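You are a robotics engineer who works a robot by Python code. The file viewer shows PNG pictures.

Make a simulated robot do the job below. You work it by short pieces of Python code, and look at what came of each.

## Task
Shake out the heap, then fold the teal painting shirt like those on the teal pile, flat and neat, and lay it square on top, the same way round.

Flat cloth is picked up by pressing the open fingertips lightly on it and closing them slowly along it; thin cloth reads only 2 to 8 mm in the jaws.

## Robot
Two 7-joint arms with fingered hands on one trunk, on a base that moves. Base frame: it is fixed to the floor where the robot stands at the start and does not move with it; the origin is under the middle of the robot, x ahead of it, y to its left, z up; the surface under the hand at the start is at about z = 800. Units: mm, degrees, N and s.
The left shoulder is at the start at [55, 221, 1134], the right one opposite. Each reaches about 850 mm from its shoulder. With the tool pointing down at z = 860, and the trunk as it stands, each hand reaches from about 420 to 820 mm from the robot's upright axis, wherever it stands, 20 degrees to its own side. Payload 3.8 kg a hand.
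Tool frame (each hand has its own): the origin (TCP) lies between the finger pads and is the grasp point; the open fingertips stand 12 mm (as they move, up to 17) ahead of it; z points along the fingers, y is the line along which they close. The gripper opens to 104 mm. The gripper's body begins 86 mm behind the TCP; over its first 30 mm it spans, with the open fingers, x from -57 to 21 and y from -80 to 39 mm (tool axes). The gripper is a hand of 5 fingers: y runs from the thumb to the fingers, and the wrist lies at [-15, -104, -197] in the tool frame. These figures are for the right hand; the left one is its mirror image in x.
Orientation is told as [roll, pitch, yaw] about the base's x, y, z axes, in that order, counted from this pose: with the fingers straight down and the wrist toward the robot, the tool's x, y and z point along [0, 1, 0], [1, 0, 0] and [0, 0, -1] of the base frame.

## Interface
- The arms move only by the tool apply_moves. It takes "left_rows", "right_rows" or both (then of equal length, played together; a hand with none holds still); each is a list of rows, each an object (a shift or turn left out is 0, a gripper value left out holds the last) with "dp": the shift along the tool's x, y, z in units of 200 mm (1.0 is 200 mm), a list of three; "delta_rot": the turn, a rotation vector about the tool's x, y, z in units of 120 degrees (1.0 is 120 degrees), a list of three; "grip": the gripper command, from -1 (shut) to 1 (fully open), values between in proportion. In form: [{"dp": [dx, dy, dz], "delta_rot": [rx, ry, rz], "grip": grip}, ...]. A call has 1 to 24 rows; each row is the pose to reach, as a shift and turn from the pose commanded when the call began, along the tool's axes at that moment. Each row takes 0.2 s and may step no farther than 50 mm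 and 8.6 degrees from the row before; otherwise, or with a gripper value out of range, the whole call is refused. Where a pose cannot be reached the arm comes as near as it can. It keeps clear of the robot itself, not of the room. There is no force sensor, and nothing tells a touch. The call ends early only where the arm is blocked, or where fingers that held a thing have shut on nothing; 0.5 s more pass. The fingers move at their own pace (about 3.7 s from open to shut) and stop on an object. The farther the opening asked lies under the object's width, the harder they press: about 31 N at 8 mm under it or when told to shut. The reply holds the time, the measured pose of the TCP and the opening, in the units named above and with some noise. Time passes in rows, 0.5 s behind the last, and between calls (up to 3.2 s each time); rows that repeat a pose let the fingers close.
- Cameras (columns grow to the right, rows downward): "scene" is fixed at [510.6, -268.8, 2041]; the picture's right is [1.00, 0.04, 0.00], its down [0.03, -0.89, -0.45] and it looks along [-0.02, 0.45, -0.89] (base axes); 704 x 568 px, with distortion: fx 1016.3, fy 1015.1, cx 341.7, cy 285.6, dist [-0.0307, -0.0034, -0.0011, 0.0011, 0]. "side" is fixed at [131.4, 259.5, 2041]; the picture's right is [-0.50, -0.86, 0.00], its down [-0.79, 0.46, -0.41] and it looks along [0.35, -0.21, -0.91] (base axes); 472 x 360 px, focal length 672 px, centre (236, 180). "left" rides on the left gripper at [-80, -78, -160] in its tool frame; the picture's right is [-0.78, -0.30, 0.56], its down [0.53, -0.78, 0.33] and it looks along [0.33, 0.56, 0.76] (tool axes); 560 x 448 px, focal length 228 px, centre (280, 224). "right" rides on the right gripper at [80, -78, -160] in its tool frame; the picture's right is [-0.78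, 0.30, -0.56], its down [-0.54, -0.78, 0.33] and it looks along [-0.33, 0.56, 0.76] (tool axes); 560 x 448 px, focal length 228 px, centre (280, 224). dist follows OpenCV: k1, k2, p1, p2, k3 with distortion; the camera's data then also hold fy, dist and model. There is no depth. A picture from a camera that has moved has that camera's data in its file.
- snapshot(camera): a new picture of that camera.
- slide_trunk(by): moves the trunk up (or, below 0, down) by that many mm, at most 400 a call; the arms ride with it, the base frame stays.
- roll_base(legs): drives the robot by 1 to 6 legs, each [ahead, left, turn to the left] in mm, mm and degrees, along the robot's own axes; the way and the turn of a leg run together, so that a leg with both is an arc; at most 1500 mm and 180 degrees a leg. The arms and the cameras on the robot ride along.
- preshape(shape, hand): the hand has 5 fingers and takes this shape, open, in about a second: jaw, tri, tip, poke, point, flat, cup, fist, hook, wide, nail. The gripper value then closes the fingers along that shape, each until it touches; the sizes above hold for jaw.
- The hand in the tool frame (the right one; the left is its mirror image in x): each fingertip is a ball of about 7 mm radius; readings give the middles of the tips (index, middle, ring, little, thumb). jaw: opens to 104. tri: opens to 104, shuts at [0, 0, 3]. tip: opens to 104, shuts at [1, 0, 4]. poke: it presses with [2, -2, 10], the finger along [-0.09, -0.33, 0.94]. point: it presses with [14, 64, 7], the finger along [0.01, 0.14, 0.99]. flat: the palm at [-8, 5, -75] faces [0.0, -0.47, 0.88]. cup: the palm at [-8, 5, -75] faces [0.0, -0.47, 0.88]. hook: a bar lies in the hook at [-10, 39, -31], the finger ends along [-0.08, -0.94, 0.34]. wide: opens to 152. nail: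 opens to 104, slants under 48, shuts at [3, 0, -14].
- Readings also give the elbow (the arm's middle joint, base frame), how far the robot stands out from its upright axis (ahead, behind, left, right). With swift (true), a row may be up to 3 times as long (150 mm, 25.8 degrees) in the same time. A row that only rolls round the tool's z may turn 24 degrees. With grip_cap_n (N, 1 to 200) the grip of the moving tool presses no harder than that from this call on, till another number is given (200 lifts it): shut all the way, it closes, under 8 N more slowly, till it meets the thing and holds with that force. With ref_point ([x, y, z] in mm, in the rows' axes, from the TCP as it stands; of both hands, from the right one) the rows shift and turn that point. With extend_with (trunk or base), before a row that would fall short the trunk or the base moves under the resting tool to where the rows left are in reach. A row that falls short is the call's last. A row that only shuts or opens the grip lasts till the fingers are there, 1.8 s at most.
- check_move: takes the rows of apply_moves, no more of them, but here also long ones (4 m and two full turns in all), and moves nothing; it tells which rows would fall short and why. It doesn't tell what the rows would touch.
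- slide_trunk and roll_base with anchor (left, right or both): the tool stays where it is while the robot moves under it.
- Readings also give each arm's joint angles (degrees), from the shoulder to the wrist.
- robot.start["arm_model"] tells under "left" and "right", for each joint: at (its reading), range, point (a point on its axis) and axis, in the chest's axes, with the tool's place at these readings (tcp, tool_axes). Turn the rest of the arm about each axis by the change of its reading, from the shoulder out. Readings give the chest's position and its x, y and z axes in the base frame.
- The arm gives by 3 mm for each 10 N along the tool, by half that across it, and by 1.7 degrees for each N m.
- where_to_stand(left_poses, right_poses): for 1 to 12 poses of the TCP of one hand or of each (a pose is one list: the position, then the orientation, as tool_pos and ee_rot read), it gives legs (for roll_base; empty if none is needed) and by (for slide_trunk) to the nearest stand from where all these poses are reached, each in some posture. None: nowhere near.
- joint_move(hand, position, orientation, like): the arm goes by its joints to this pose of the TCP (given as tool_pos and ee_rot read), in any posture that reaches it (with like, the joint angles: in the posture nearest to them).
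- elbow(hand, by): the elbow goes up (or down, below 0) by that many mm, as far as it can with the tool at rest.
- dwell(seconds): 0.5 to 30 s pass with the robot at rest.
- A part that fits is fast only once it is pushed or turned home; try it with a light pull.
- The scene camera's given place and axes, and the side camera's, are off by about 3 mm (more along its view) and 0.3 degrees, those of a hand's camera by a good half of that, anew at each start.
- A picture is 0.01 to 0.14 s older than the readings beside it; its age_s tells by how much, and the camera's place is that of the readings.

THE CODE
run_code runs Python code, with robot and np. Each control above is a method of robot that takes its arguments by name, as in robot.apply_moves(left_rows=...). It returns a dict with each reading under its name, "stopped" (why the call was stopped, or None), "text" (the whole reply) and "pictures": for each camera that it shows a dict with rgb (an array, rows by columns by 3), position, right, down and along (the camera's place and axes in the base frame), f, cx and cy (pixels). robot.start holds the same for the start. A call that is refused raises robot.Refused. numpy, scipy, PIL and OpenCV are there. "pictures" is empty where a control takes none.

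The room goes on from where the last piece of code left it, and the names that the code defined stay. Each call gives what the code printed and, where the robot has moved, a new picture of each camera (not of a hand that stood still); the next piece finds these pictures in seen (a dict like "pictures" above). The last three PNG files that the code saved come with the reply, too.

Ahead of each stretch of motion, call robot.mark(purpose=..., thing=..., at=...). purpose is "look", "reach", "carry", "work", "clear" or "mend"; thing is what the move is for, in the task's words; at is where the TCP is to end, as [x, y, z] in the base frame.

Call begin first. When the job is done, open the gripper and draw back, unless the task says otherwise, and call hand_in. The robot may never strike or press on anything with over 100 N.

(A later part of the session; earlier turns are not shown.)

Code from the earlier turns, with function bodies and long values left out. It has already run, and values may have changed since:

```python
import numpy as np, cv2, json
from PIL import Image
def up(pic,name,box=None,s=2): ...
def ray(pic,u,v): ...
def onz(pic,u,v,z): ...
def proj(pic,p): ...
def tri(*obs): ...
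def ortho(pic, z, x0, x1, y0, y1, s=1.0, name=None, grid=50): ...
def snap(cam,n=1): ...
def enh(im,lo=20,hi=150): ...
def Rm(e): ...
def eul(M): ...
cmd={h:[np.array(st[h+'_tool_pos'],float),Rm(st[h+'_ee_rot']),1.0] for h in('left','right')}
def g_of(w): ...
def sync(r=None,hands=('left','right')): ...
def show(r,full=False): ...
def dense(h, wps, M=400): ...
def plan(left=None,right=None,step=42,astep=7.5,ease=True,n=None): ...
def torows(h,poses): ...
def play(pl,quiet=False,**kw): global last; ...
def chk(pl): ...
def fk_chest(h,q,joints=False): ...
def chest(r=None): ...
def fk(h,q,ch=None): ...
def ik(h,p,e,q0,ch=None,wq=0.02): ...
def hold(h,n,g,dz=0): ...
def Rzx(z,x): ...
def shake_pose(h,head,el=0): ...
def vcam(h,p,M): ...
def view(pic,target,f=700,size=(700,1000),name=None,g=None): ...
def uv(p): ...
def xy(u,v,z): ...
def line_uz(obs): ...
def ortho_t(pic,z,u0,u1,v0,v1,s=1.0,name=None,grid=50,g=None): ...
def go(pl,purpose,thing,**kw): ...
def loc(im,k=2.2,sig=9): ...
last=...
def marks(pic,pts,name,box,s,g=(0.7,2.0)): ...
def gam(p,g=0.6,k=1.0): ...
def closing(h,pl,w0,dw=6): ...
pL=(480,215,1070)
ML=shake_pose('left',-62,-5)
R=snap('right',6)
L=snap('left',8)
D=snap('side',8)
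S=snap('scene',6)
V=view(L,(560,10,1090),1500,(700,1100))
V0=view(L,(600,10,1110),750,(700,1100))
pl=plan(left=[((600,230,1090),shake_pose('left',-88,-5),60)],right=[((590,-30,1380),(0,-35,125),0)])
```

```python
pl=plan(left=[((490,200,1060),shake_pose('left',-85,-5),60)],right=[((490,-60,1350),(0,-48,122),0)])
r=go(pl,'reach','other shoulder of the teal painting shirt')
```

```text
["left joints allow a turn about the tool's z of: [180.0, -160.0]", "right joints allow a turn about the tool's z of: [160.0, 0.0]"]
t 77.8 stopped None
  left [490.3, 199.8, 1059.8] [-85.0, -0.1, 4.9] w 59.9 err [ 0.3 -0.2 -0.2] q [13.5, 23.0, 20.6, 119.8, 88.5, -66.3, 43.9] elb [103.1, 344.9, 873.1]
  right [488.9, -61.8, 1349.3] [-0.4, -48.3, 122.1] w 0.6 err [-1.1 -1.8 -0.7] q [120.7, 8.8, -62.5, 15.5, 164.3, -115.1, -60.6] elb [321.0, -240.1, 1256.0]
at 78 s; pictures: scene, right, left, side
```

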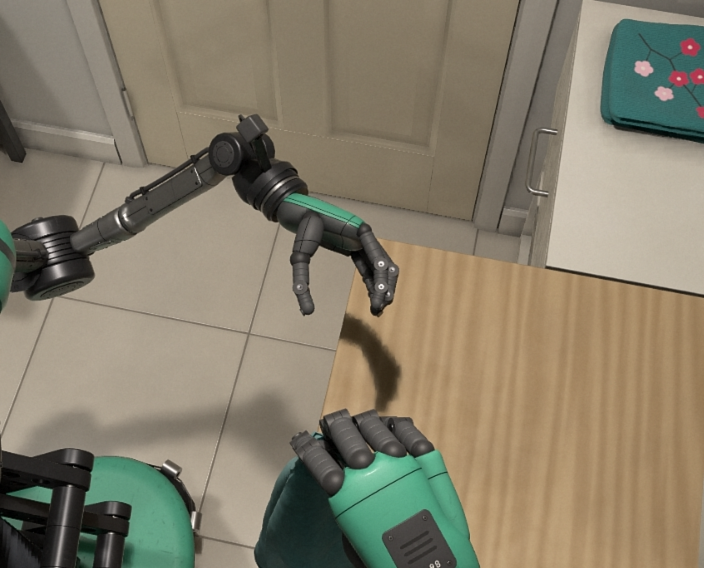

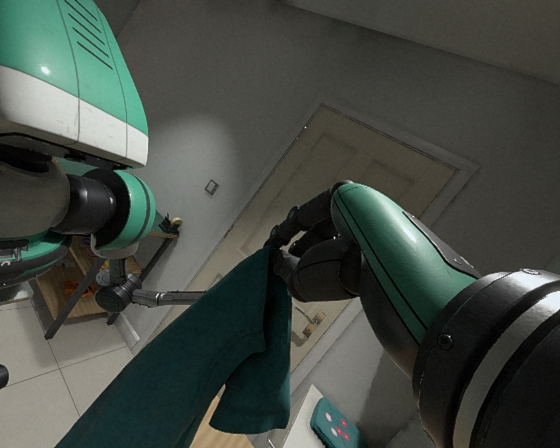

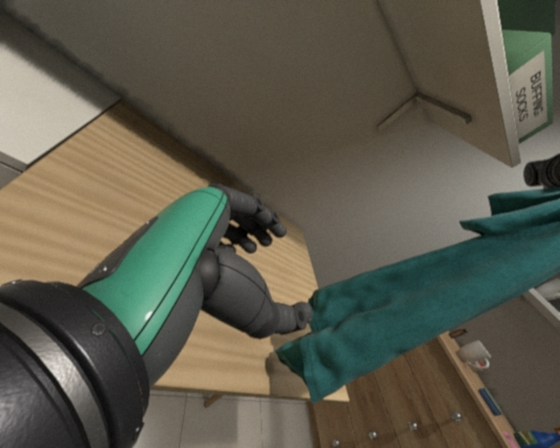

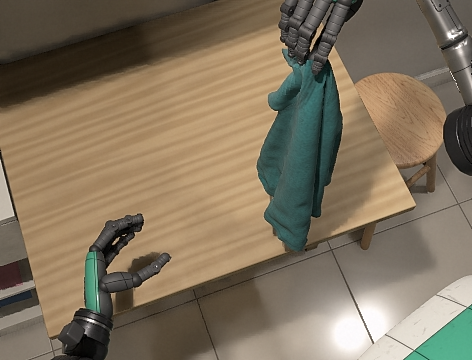

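```python
L=snap('left',1);L=snap('left',6);D=snap('side',6);R=snap('right',4)
V=view(L,(490,-60,1110),900,(700,1100),'a.png',(0.7,2.0))
up(gam(D,0.8,1.7),'b.png',(230,30,380,270),5)
up(gam(R,0.6,3),'c.png',(40,230,320,448),4)
```

```text
at 80 s; pictures: a.png, b.png, c.png
```

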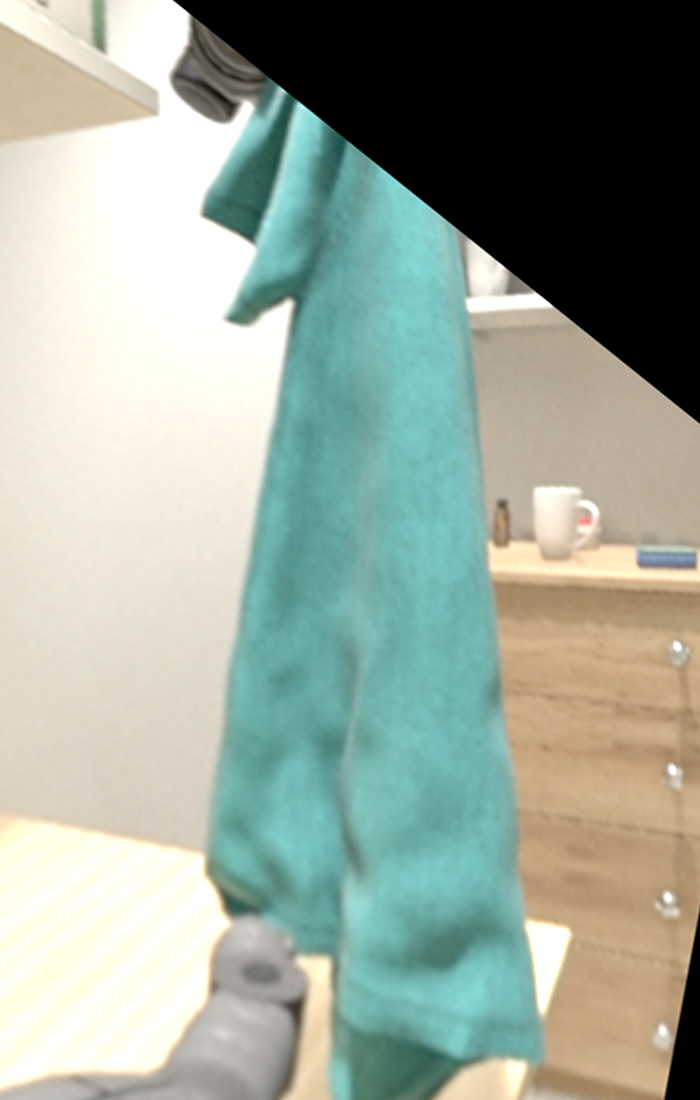

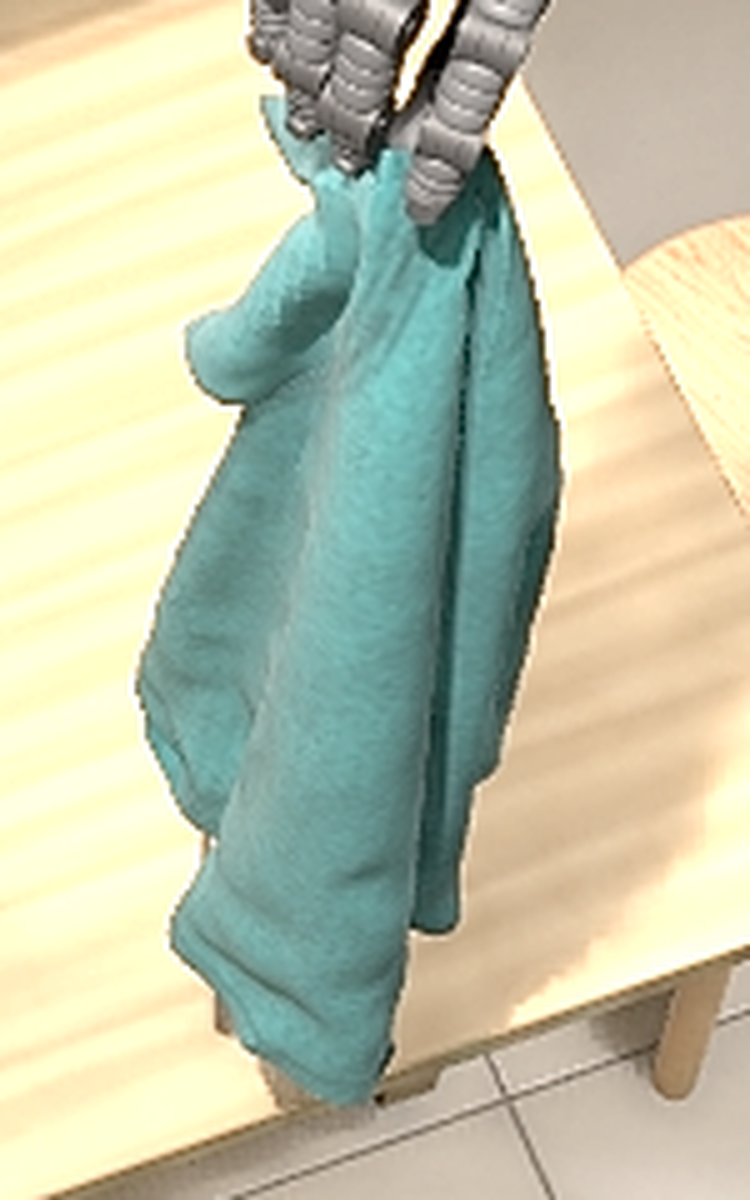

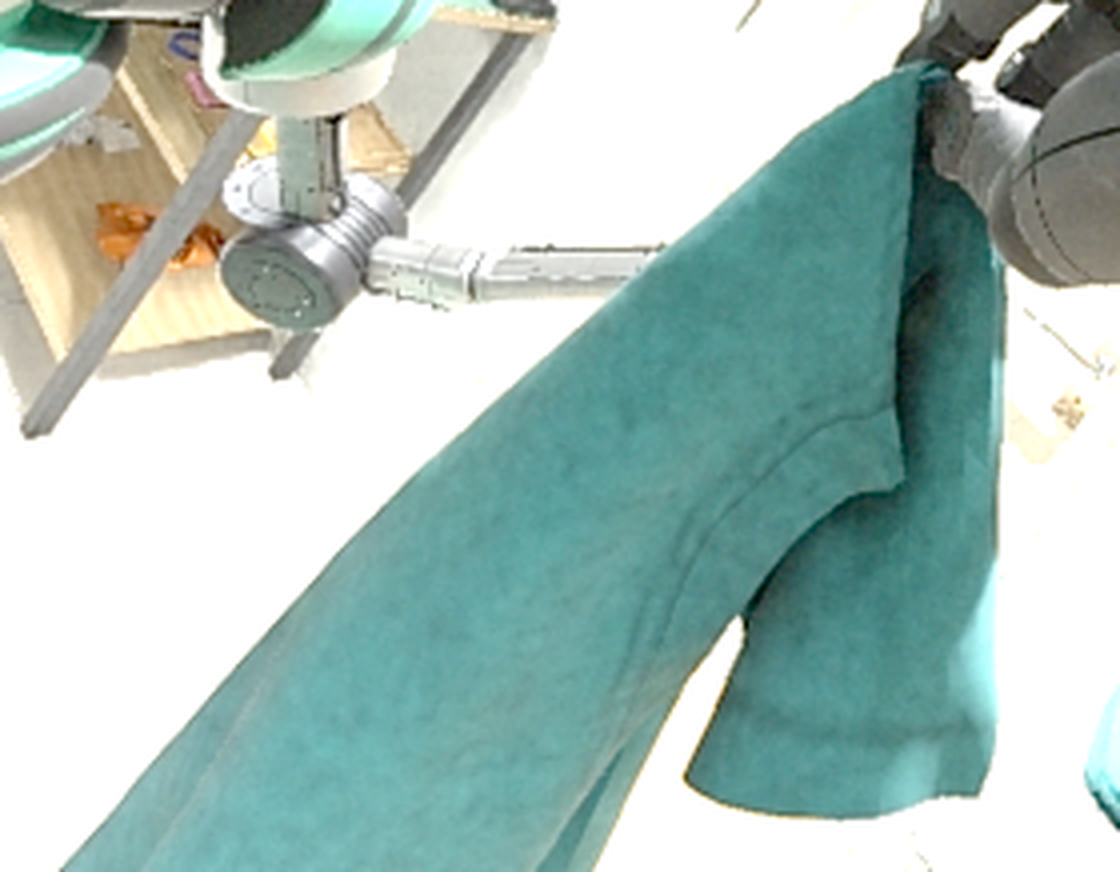

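```python
pl=plan(left=[((500,290,1060),(-45,0,-5),50),((520,330,1040),(0,0,-25),40)],right=[((520,-10,1320),(0,-46,55),0),((545,70,1275),(0,-45,-12),0)],astep=8)
r=go(pl,'work','teal painting shirt: drape it with the second shoulder on top')
```

```text
["left joints allow a turn about the tool's z of: [100.0, -180.0]", "right joints allow a turn about the tool's z of: [60.0, -160.0]"]
t 84.4 stopped None
  left [520.2, 329.8, 1039.9] [-0.3, -0.1, -24.9] w 38.6 err [ 0.2 -0.2 -0.1] q [51.1, 58.1, -10.0, 105.0, 73.3, -92.3, -0.8] elb [183.0, 465.9, 1036.0]
  right [545.5, 69.5, 1275.0] [-0.1, -45.0, -12.2] w 0.4 err [ 0.5 -0.5 -0. ] q [136.0, 6.4, -90.5, 92.1, 44.7, -98.7, 89.0] elb [289.0, -223.9, 1311.0]
at 84 s; pictures: scene, right, left, side
```

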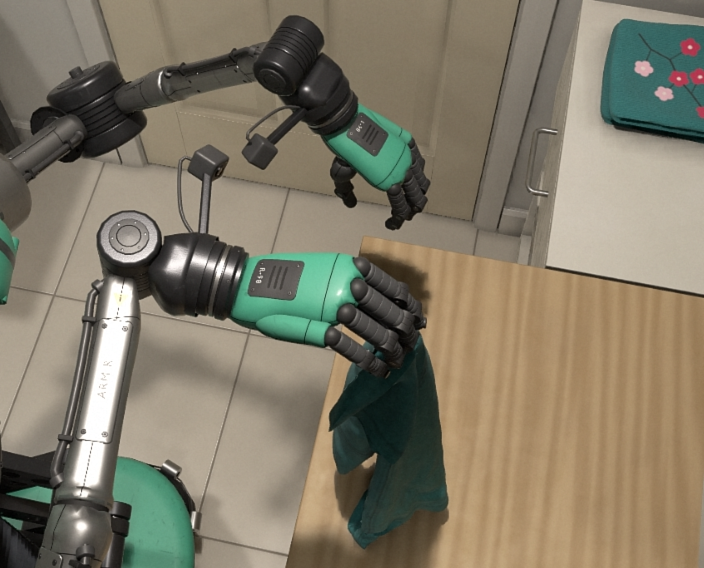

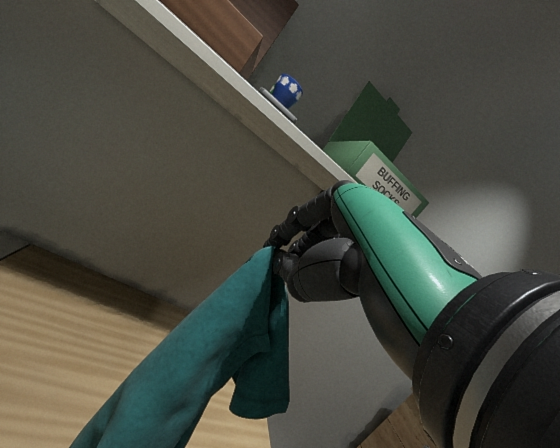

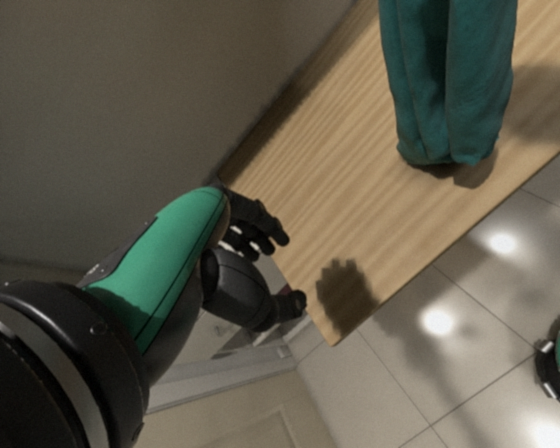

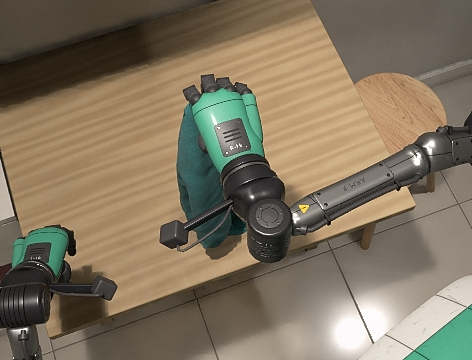

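```python
pl=plan(right=[((575,45,1200),(0,-40,-12),0),((745,-120,950),(0,-15,-5),0)],step=34)
r=go(pl,'work','teal painting shirt: drape it with the second shoulder on top')
S=snap('scene',1);S=snap('scene',4);D=snap('side',6);L=snap('left',4)
ims=[gam(ortho(p,825,450,830,-160,220,1.8,None,50),0.8,1.6) for p in (S,D,L)]
Image.fromarray(np.hstack(ims)).save('a.png')
```

```text
["right joints allow a turn about the tool's z of: [60.0, -70.0]"]
t 89.1 stopped None
  left [520.1, 330.0, 1039.8] [-0.3, -0.1, -24.8] w 38.6 err [ 0.1  0.  -0.2] q [51.0, 58.1, -9.9, 105.0, 73.3, -92.2, -0.8] elb [182.1, 465.9, 1036.0]
  right [744.6, -120.5, 950.5] [0.1, -15.0, -5.0] w 0.4 err [-0.4 -0.5  0.5] q [104.7, 25.0, -103.3, 68.2, 51.8, -51.8, 67.2] elb [331.0, -318.1, 1156.1]
at 90 s; pictures: scene, right, side
```

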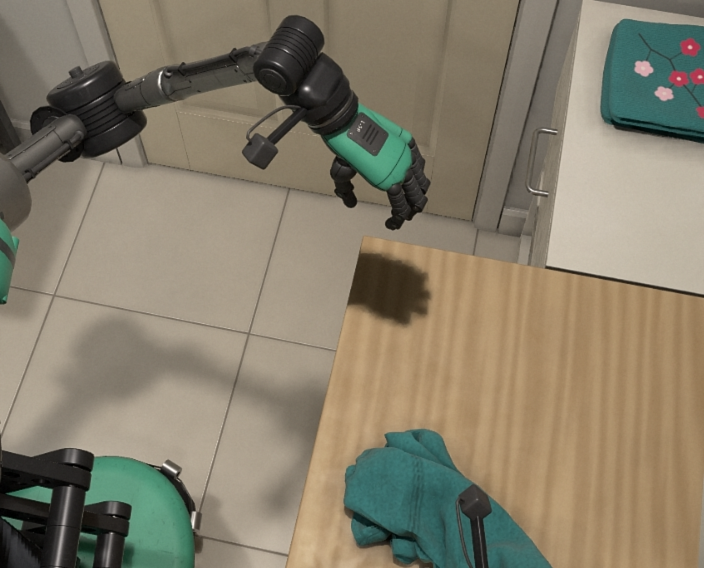

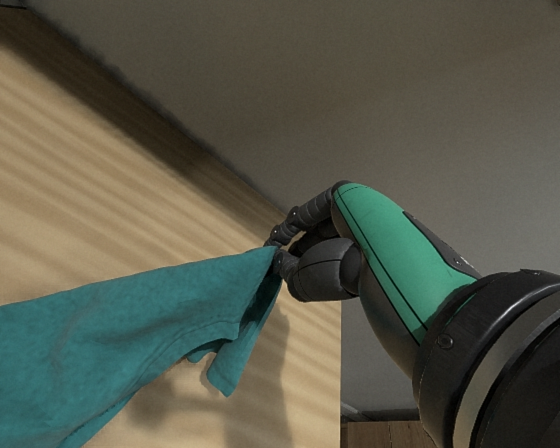

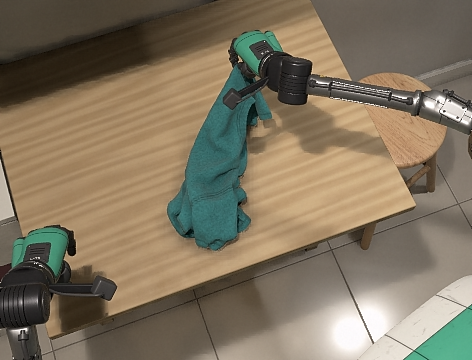

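```python
up(enh(S['rgb'],45,135),'b.png',(330,415,530,568),6)
up(enh(D['rgb'],45,140),'c.png',(155,80,285,260),6)
Image.fromarray(np.hstack(ims)).save('a.png')
```

```text
at 90 s; pictures: b.png, c.png
```

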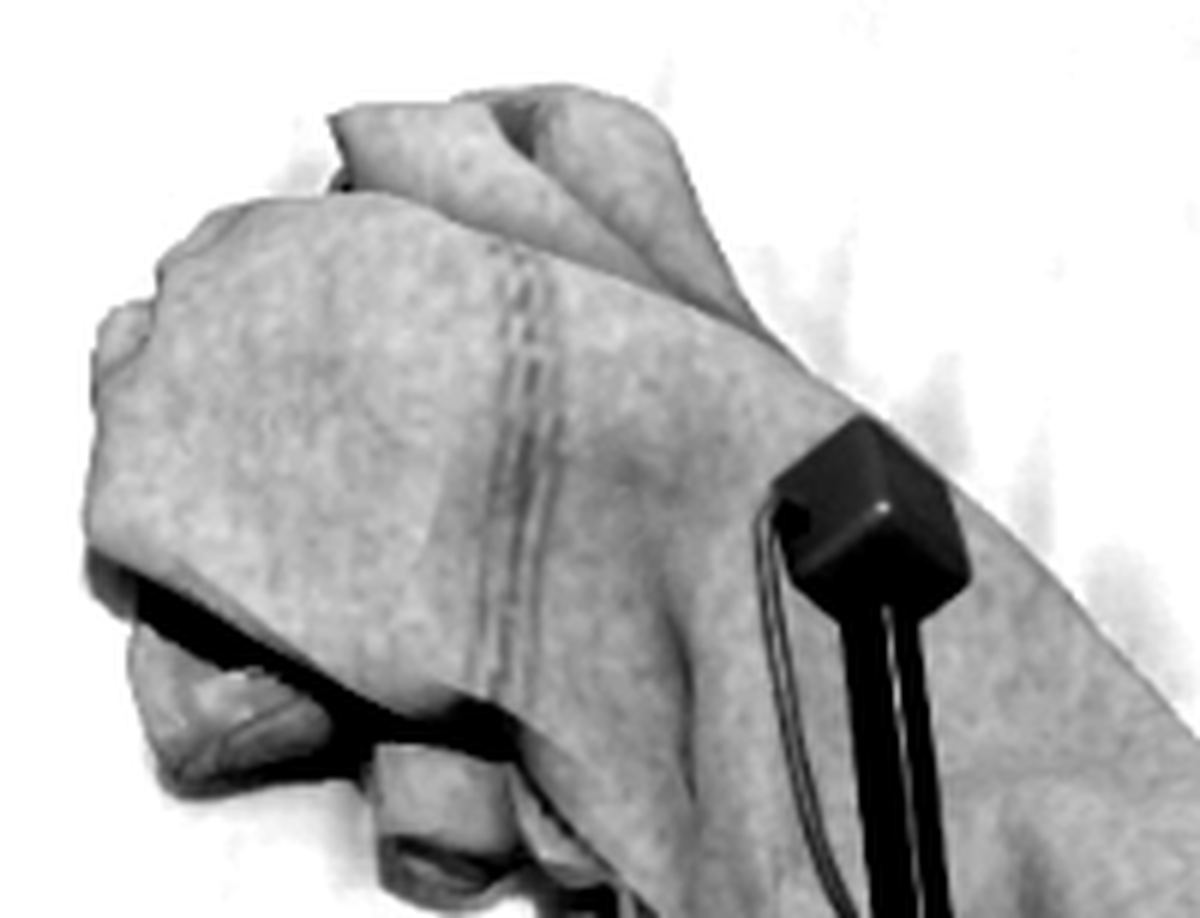

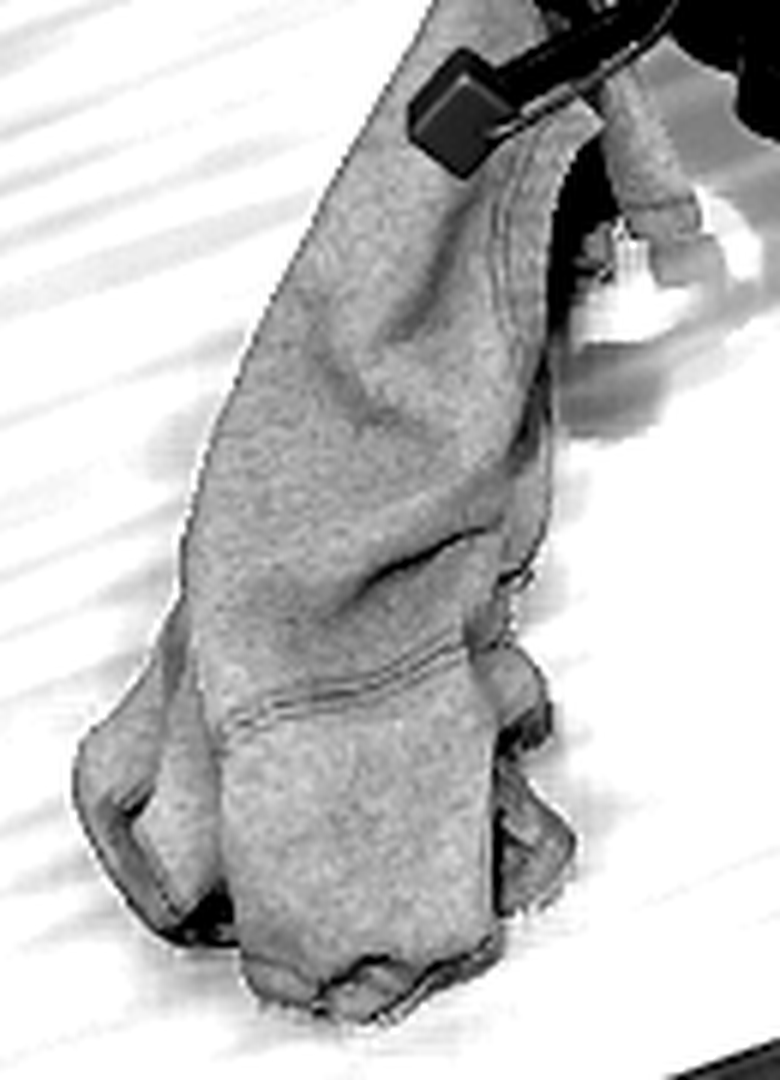

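```python
print(tri((S,413,532),(D,233,187.5)),tri((S,417,457),(D,192,201)),tri((S,345,505),(D,238,237)))
def spheres(h,p,M,q0):
    sx=1 if h=='right' else -1
    loc=[((0,0,0),15),((-17*sx,25,-25),35),((-17*sx,10,-70),45),((-17*sx,-25,-105),48),((-15*sx,-68,-155),50),((-15*sx,-104,-197),52),((80*sx,-80,-168),32),((40*sx,-80,-168),15),((0,-40,-40),22)]
    Sx=[(np.array(p)+M@np.array(a,float),r) for a,r in loc]
    q,e=ik(h,np.array(p,float),M,np.array(q0,float),wq=0.05);J=fk(h,q)[2]
    for s in np.linspace(0,1,7): Sx.append((J[3]+(J[5]-J[3])*s,60 if s==0 else 32))
    return Sx,q,e
def clear(pl_,Ml,pr,Mr):
    A,ql,el=spheres('left',pl_,Ml,last['left_joint angles']);B,qr,er=spheres('right',pr,Mr,last['right_joint angles'])
    d=[(np.linalg.norm(a-b)-ra-rb,i,j) for i,(a,ra) in enumerate(A) for j,(b,rb) in enumerate(B)]
    m=min(d);return round(m[0]),m[1:],el,er
for yl in (0,15,30):
    for pr,er in [((745,-120,950),(0,-15,-5)),((720,-170,900),(0,-5,0)),((690,-190,900),(0,-5,10)),((640,-215,900),(0,0,0))]:
        print(yl,pr,clear((585,25,840),Rm((0,0,yl)),pr,Rm(er)))
```

```text
(array([581. ,   7.4, 857.2]), [3.3, 3.3]) (array([585.2,  91.5, 881.4]), [1.6, 1.6]) (array([499.9,  44.4, 824.6]), [4.1, 4.1])
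0 (745, -120, 950) (69, (6, 5), 0.1, 0.0)
0 (720, -170, 900) (72, (6, 6), 0.1, 0.1)
0 (690, -190, 900) (55, (6, 6), 0.1, 0.1)
0 (640, -215, 900) (50, (6, 6), 0.1, 0.0)
15 (745, -120, 950) (49, (6, 5), 0.1, 0.0)
15 (720, -170, 900) (48, (6, 6), 0.1, 0.1)
15 (690, -190, 900) (29, (6, 6), 0.1, 0.1)
15 (640, -215, 900) (28, (6, 6), 0.1, 0.0)
30 (745, -120, 950) (34, (6, 5), 0.1, 0.0)
30 (720, -170, 900) (24, (6, 6), 0.1, 0.1)
30 (690, -190, 900) (9, (6, 6), 0.1, 0.1)
30 (640, -215, 900) (15, (6, 6), 0.1, 0.0)
at 90 s; pictures: none, as the robot has not moved
```

```python
for e in [(0,-35,20),(0,-45,20),(0,-35,30),(0,-45,30),(15,-40,15)]:
    M=Rm(e);tp=np.array([592,22,857.]);pre=tp+np.array([-45,-35,12])
    print(e,clear(tp,M,cmd['right'][0],cmd['right'][1]),ik('left',pre,M,np.array(last['left_joint angles'])))
    pl=plan(left=[((525,120,960),(0,-20,0),44),(pre,e,44),(tp,e,44)])
    print(robot.check_move(left_rows=torows('left',pl['left'][-24:]))['text'][:330])
```

```text
(0, -35, 20) (119, (2, 6), 0.2, 0.0) (array([ 49.7,   9.5, -70.3,  99.2, -31. , -98.7,  79.3]), 0.0)
every row is in reach
left fingertips at the last pose, as now bent (base frame): [[617.0, 25.0, 870.0], [611.0, 41.0, 870.0], [604.0, 55.0, 874.0], [594.0, 69.0, 885.0], [573.0, 15.0, 840.0]]
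(0, -45, 20) (127, (2, 6), 0.2, 0.0) (array([ 49.9,  10.2, -76.2,  96.9, -40.5, -98.4,  84.4]), 0.0)
every row is in reach
left fingertips at the last pose, as now bent (base frame): [[615.0, 24.0, 874.0], [609.0, 40.0, 874.0], [601.0, 54.0, 877.0], [589.0, 67.0, 887.0], [576.0, 16.0, 836.0]]
(0, -35, 30) (109, (6, 5), 0.2, 0.0) (array([  54.6,    4. ,  -73.6,   91.1,  -28.8, -108.4,   85.5]), 0.0)
every row is in reach
left fingertips at the last pose, as now bent (base frame): [[616.0, 29.0, 870.0], [608.0, 44.0, 870.0], [598.0, 57.0, 874.0], [586.0, 68.0, 885.0], [574.0, 12.0, 840.0]]
(0, -45, 30) (125, (2, 6), 0.2, 0.0) (array([  55. ,    3.8,  -79.5,   88. ,  -36.9, -108.9,   88.9]), 0.0)
every row is in reach
left fingertips at the last pose, as now bent (base frame): [[614.0, 28.0, 874.0], [606.0, 43.0, 874.0], [596.0, 55.0, 877.0], [582.0, 66.0, 887.0], [577.0, 14.0, 836.0]]
(15, -40, 15) (116, (2, 6), 0.2, 0.0) (array([  56.1,    4.8,  -78.4,   90.3,  -32.2, -106.7,   76. ]), 0.0)
every row is in reach
left fingertips at the last pose, as now bent (base frame): [[617.0, 24.0, 871.0], [610.0, 39.0, 874.0], [602.0, 52.0, 881.0], [590.0, 61.0, 894.0], [574.0, 18.0, 838.0]]
at 90 s; pictures: scene, side
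```

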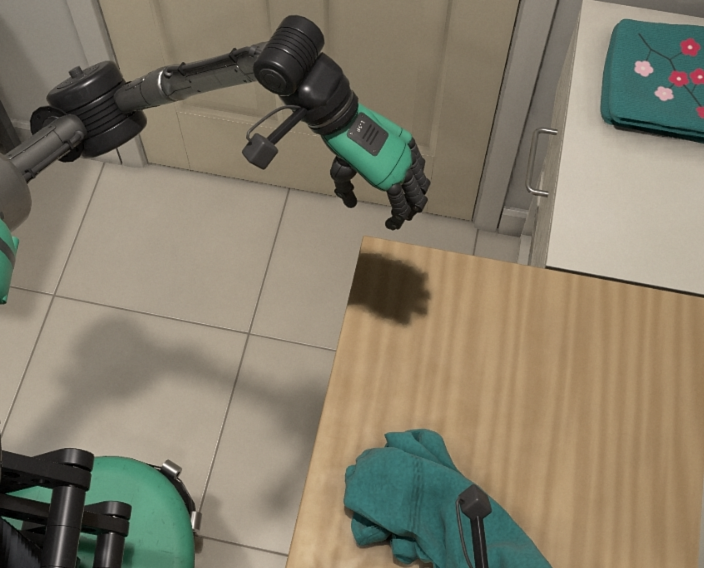

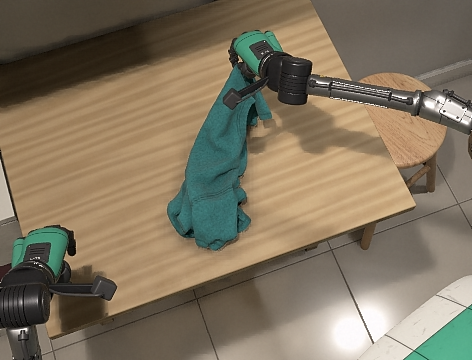

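```python
eL=(0,-45,25)
pl=plan(left=[((520,110,965),(0,-25,5),44),((550,-12,872),eL,44)])
r=go(pl,'reach','other shoulder of the teal painting shirt')
L=snap('left',5);D=snap('side',3)
marks(L,[(581,7,857),(585,91,881),(592,22,857)],'a.png',(200,80,480,360),3.6)
```

```text
["left joints allow a turn about the tool's z of: [290.0, -50.0]"]
t 92.3 stopped None
  left [550.1, -12.1, 872.2] [-0.1, -45.2, 25.3] w 42.4 err [ 0.1 -0.1  0.2] q [46.7, 5.2, -71.6, 92.5, -46.0, -100.1, 82.1] elb [240.9, 220.0, 908.1]
  right [744.9, -120.4, 950.0] [0.0, -15.0, -5.1] w 0.4 err [-0.1 -0.4  0. ] q [106.0, 24.6, -105.5, 68.2, 52.9, -50.9, 68.1] elb [331.0, -316.8, 1160.1]
at 93 s; pictures: scene, left, side, a.png
```

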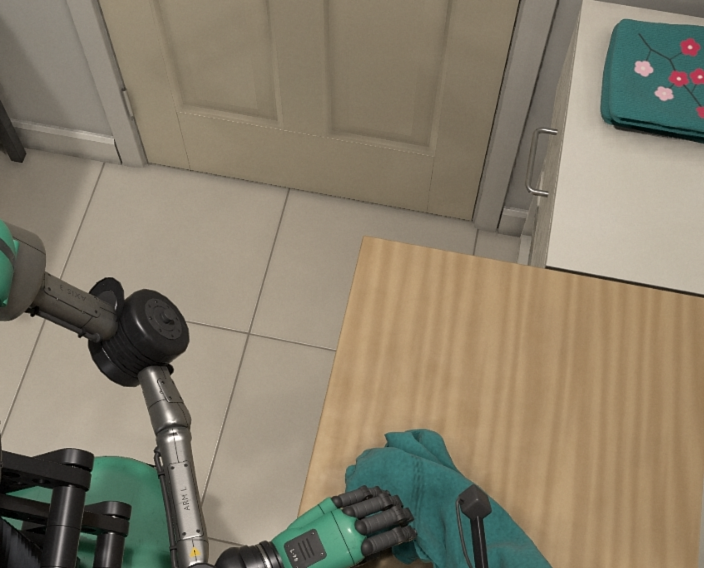

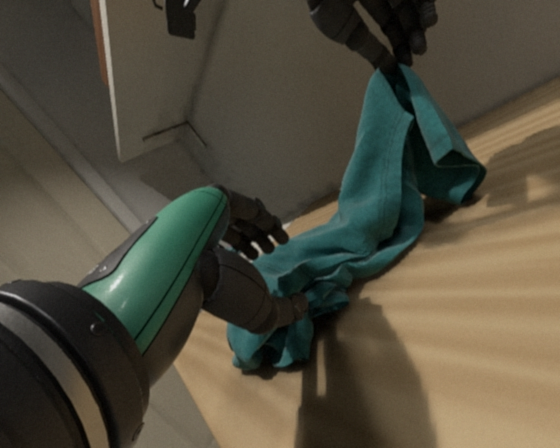

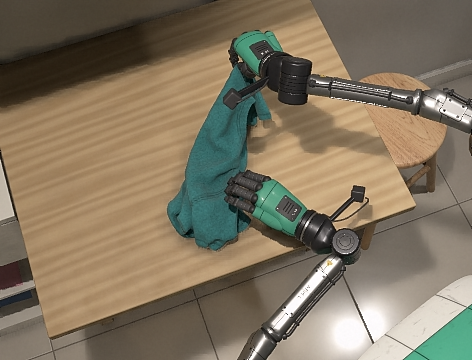

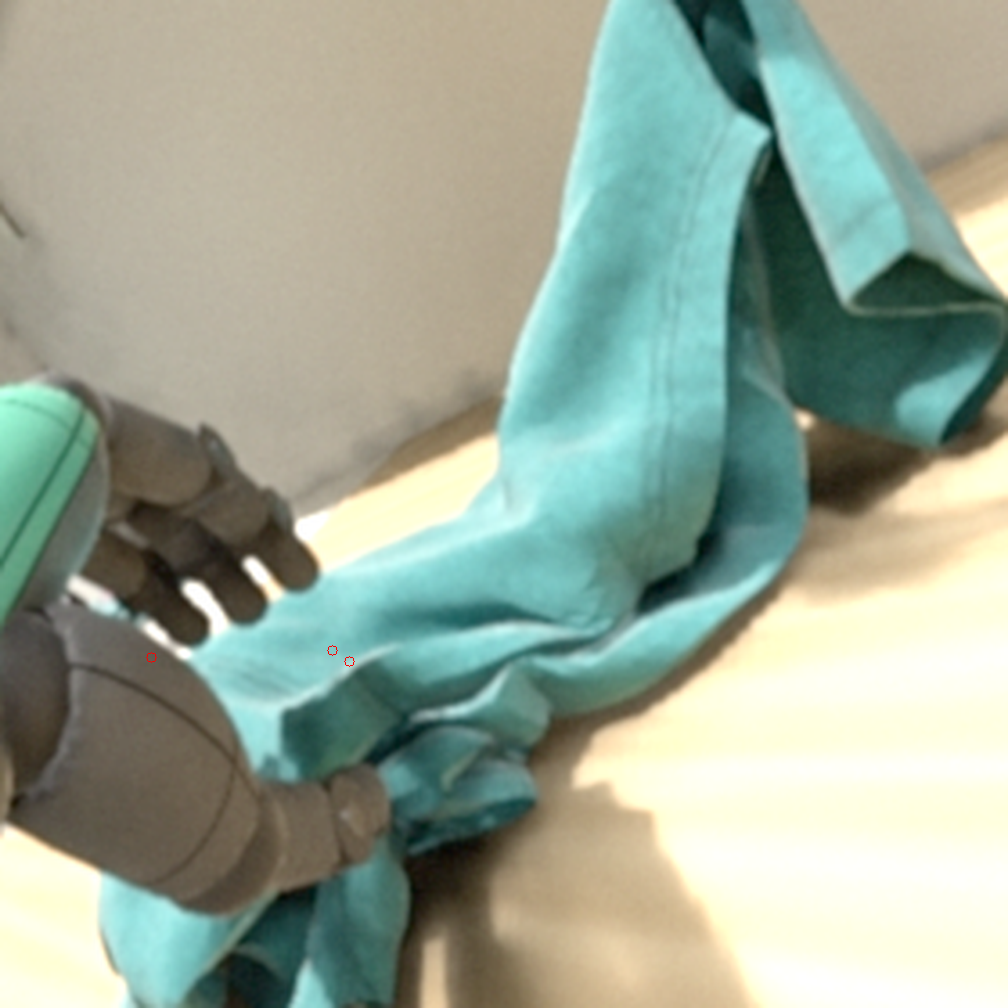

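```python
pl=plan(left=[((591,20,858),eL,42)],step=18);closing('left',pl,42)
r=go(pl,'reach','other shoulder of the teal painting shirt');print(r['left_fingertips'])
L=snap('left',3);up(gam(L,0.7,2),'a.png',(200,130,440,360),4)
```

```text
["left joints allow a turn about the tool's z of: [280.0, -70.0]"]
t 96.7 stopped None
  left [591.0, 20.0, 858.2] [-0.2, -45.0, 25.3] w 7.8 err [0.  0.  0.2] q [47.4, 8.7, -68.2, 89.0, -43.5, -92.9, 84.3] elb [245.0, 238.1, 912.1]
  right [745.0, -120.4, 949.6] [0.0, -15.0, -5.1] w 0.4 err [ 0.  -0.4 -0.4] q [106.0, 24.6, -105.5, 68.2, 52.9, -50.9, 68.1] elb [331.0, -316.8, 1160.1]
[[-1.6, 12.1, 2.7], [10.8, 11.1, 3.0], [27.1, 7.8, 0.1], [42.8, 8.6, -12.5], [1.9, -1.8, -1.2]]
at 97 s; pictures: scene, left, side, a.png
```

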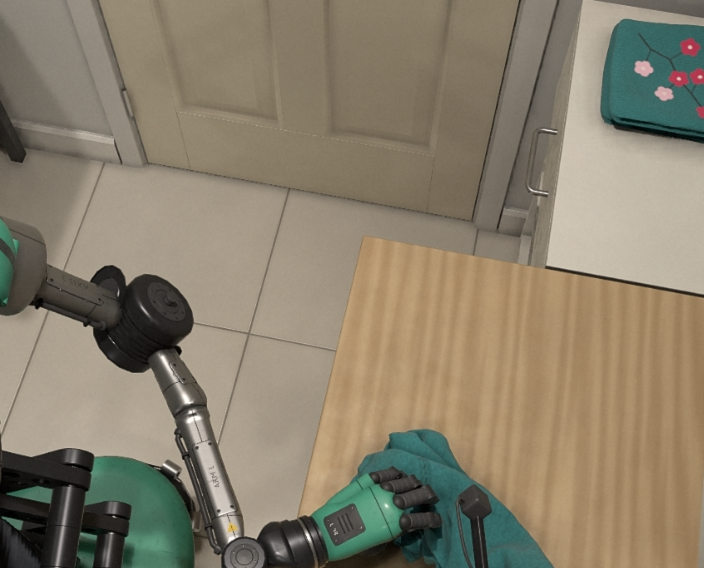

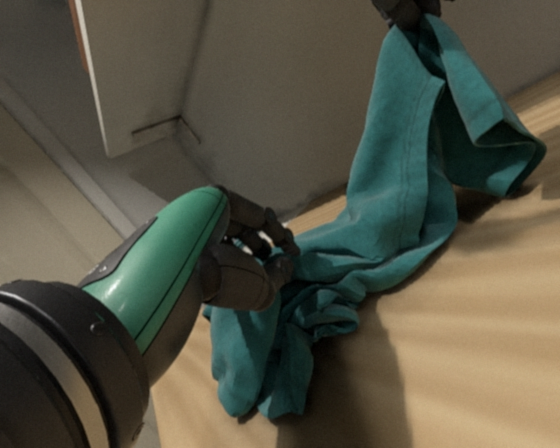

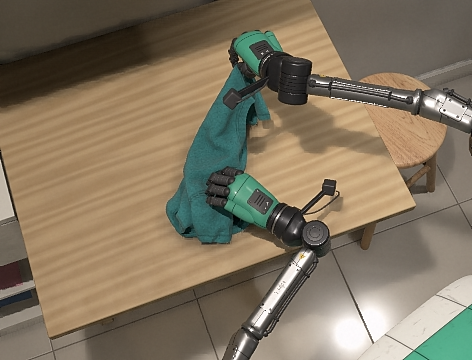

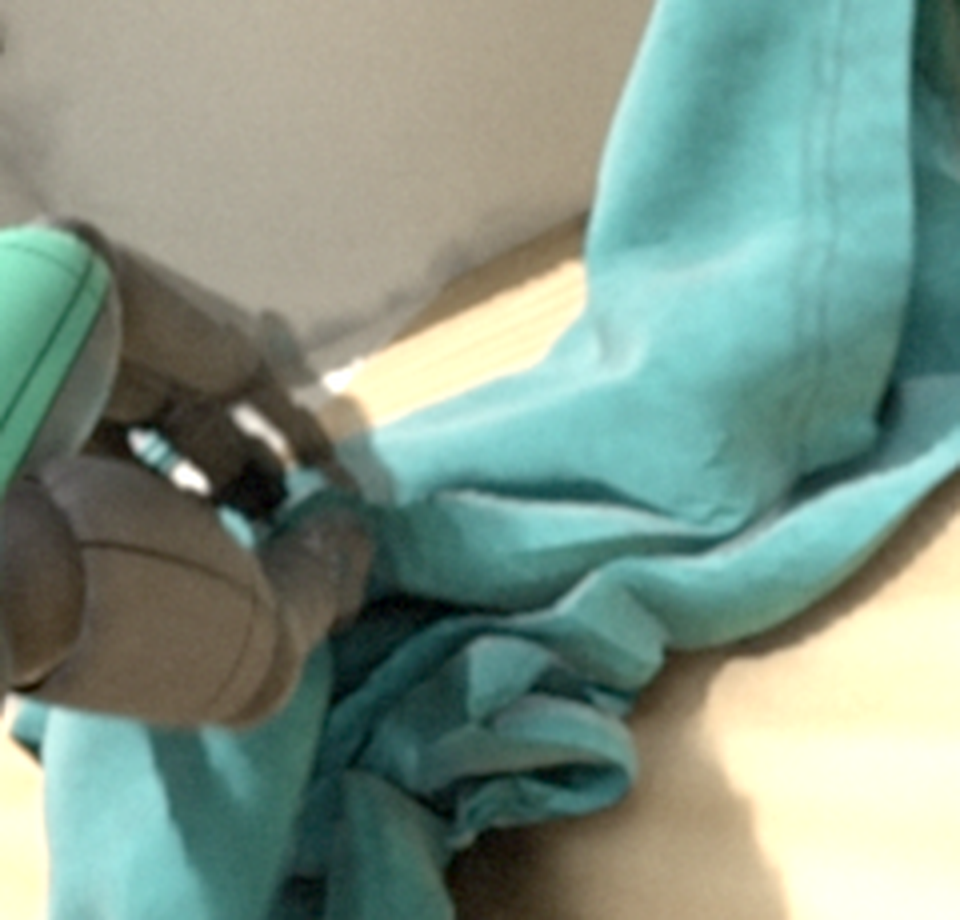

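```python
def audit(pl,k=2):
    for (a,Ma,_),(b,Mb,_) in list(zip(pl['left'],pl['right']))[::k]+[(pl['left'][-1],pl['right'][-1])]:
        print(uv(a),uv(b),'sep',round(np.linalg.norm(a-b)),clear(a,Ma,b,Mb))
YW=-10.1
pl=plan(left=[((600,70,975),(0,-42,5),0),(xy(600,275,1290),(0,-45,YW-12),0)],right=[((700,-140,1020),(0,-22,5),0),(xy(600,11,1290),(0,-45,YW+12),0)],step=36)
audit(pl)
```

```text
[578.1 130.8 874.1] [748.9   7.3 958.6] sep 227 (117, (2, 6), 0.0, 0.0)
[577.8 159.8 939.1] [726.4 -10.3 996.5] sep 233 (107, (2, 6), 0.0, 0.0)
[ 579.3  185.5 1005.5] [ 702.8  -16.8 1041.4] sep 240 (88, (6, 6), 0.1, 0.0)
[ 582.2  209.5 1072.4] [ 678.8  -18.4 1091.8] sep 248 (76, (6, 6), 0.1, 0.1)
[ 586.2  232.2 1139.8] [ 654.6  -16.  1147.5] sep 258 (82, (6, 6), 0.2, 0.1)
[ 591.6  253.  1207.6] [ 630.1   -8.  1208.7] sep 264 (97, (6, 6), 0.2, 0.1)
[ 598.2  271.1 1274.2] [ 605.8    6.5 1273.8] sep 265 (113, (6, 6), 0.2, 0.1)
[ 600.  275. 1290.] [ 600.   11. 1290.] sep 264 (116, (6, 6), 0.2, 0.1)
at 97 s; pictures: none, as the robot has not moved
```

```python
r=go(pl,'work','teal painting shirt: lift by both shoulders and shake out')
```

```text
["left joints allow a turn about the tool's z of: [110.0, -160.0]", "right joints allow a turn about the tool's z of: [130.0, -200.0]"]
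t 101.4 stopped None
  left [639.6, 166.1, 1290.0] [0.1, -45.1, -22.2] w 3.2 err [0.7 0.6 0. ] q [86.8, 41.8, -32.9, 97.9, 54.6, -61.9, 19.5] elb [283.1, 403.9, 1109.1]
  right [592.7, -94.8, 1289.6] [0.0, -45.0, 1.7] w 0.2 err [ 0.1 -0.4 -0.4] q [135.0, 43.9, -91.7, 109.4, 46.3, -69.9, 73.2] elb [242.0, -401.8, 1268.0]
at 101 s; pictures: scene, right, left, side
```

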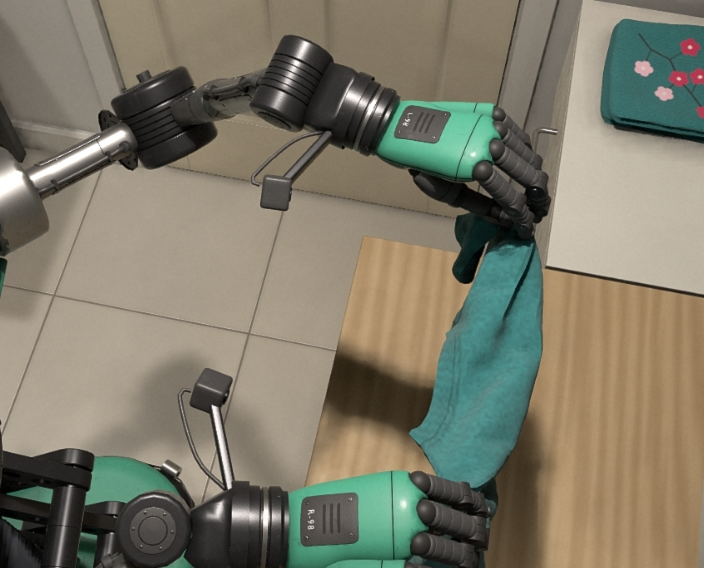

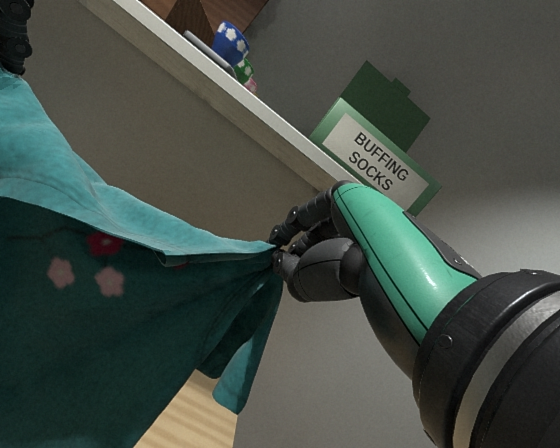

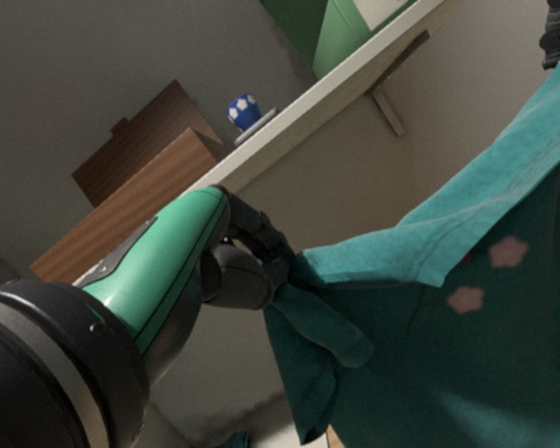

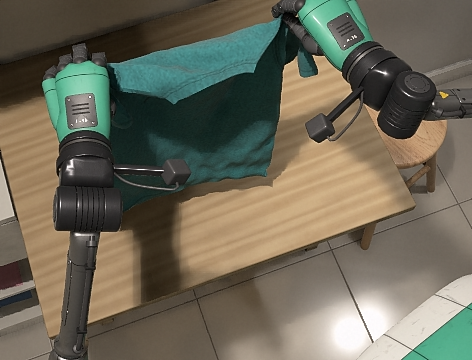

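```python
S=snap('scene',1);S=snap('scene',3);D=snap('side',5);L=snap('left',5);R=snap('right',5)
up(gam(D,0.7,1.7),'a.png',(30,0,350,240),4)
a=view(L,xy(600,200,1150),420,(750,800),None,(0.6,2.5));b=view(R,xy(600,90,1150),420,(750,800),None,(0.6,2.5))
Image.fromarray(np.hstack([a['rgb'],b['rgb']])).save('b.png')
up(gam(S,0.7,1.7),'c.png',(380,170,580,568),3)
```

```text
at 103 s; pictures: a.png, b.png, c.png
```

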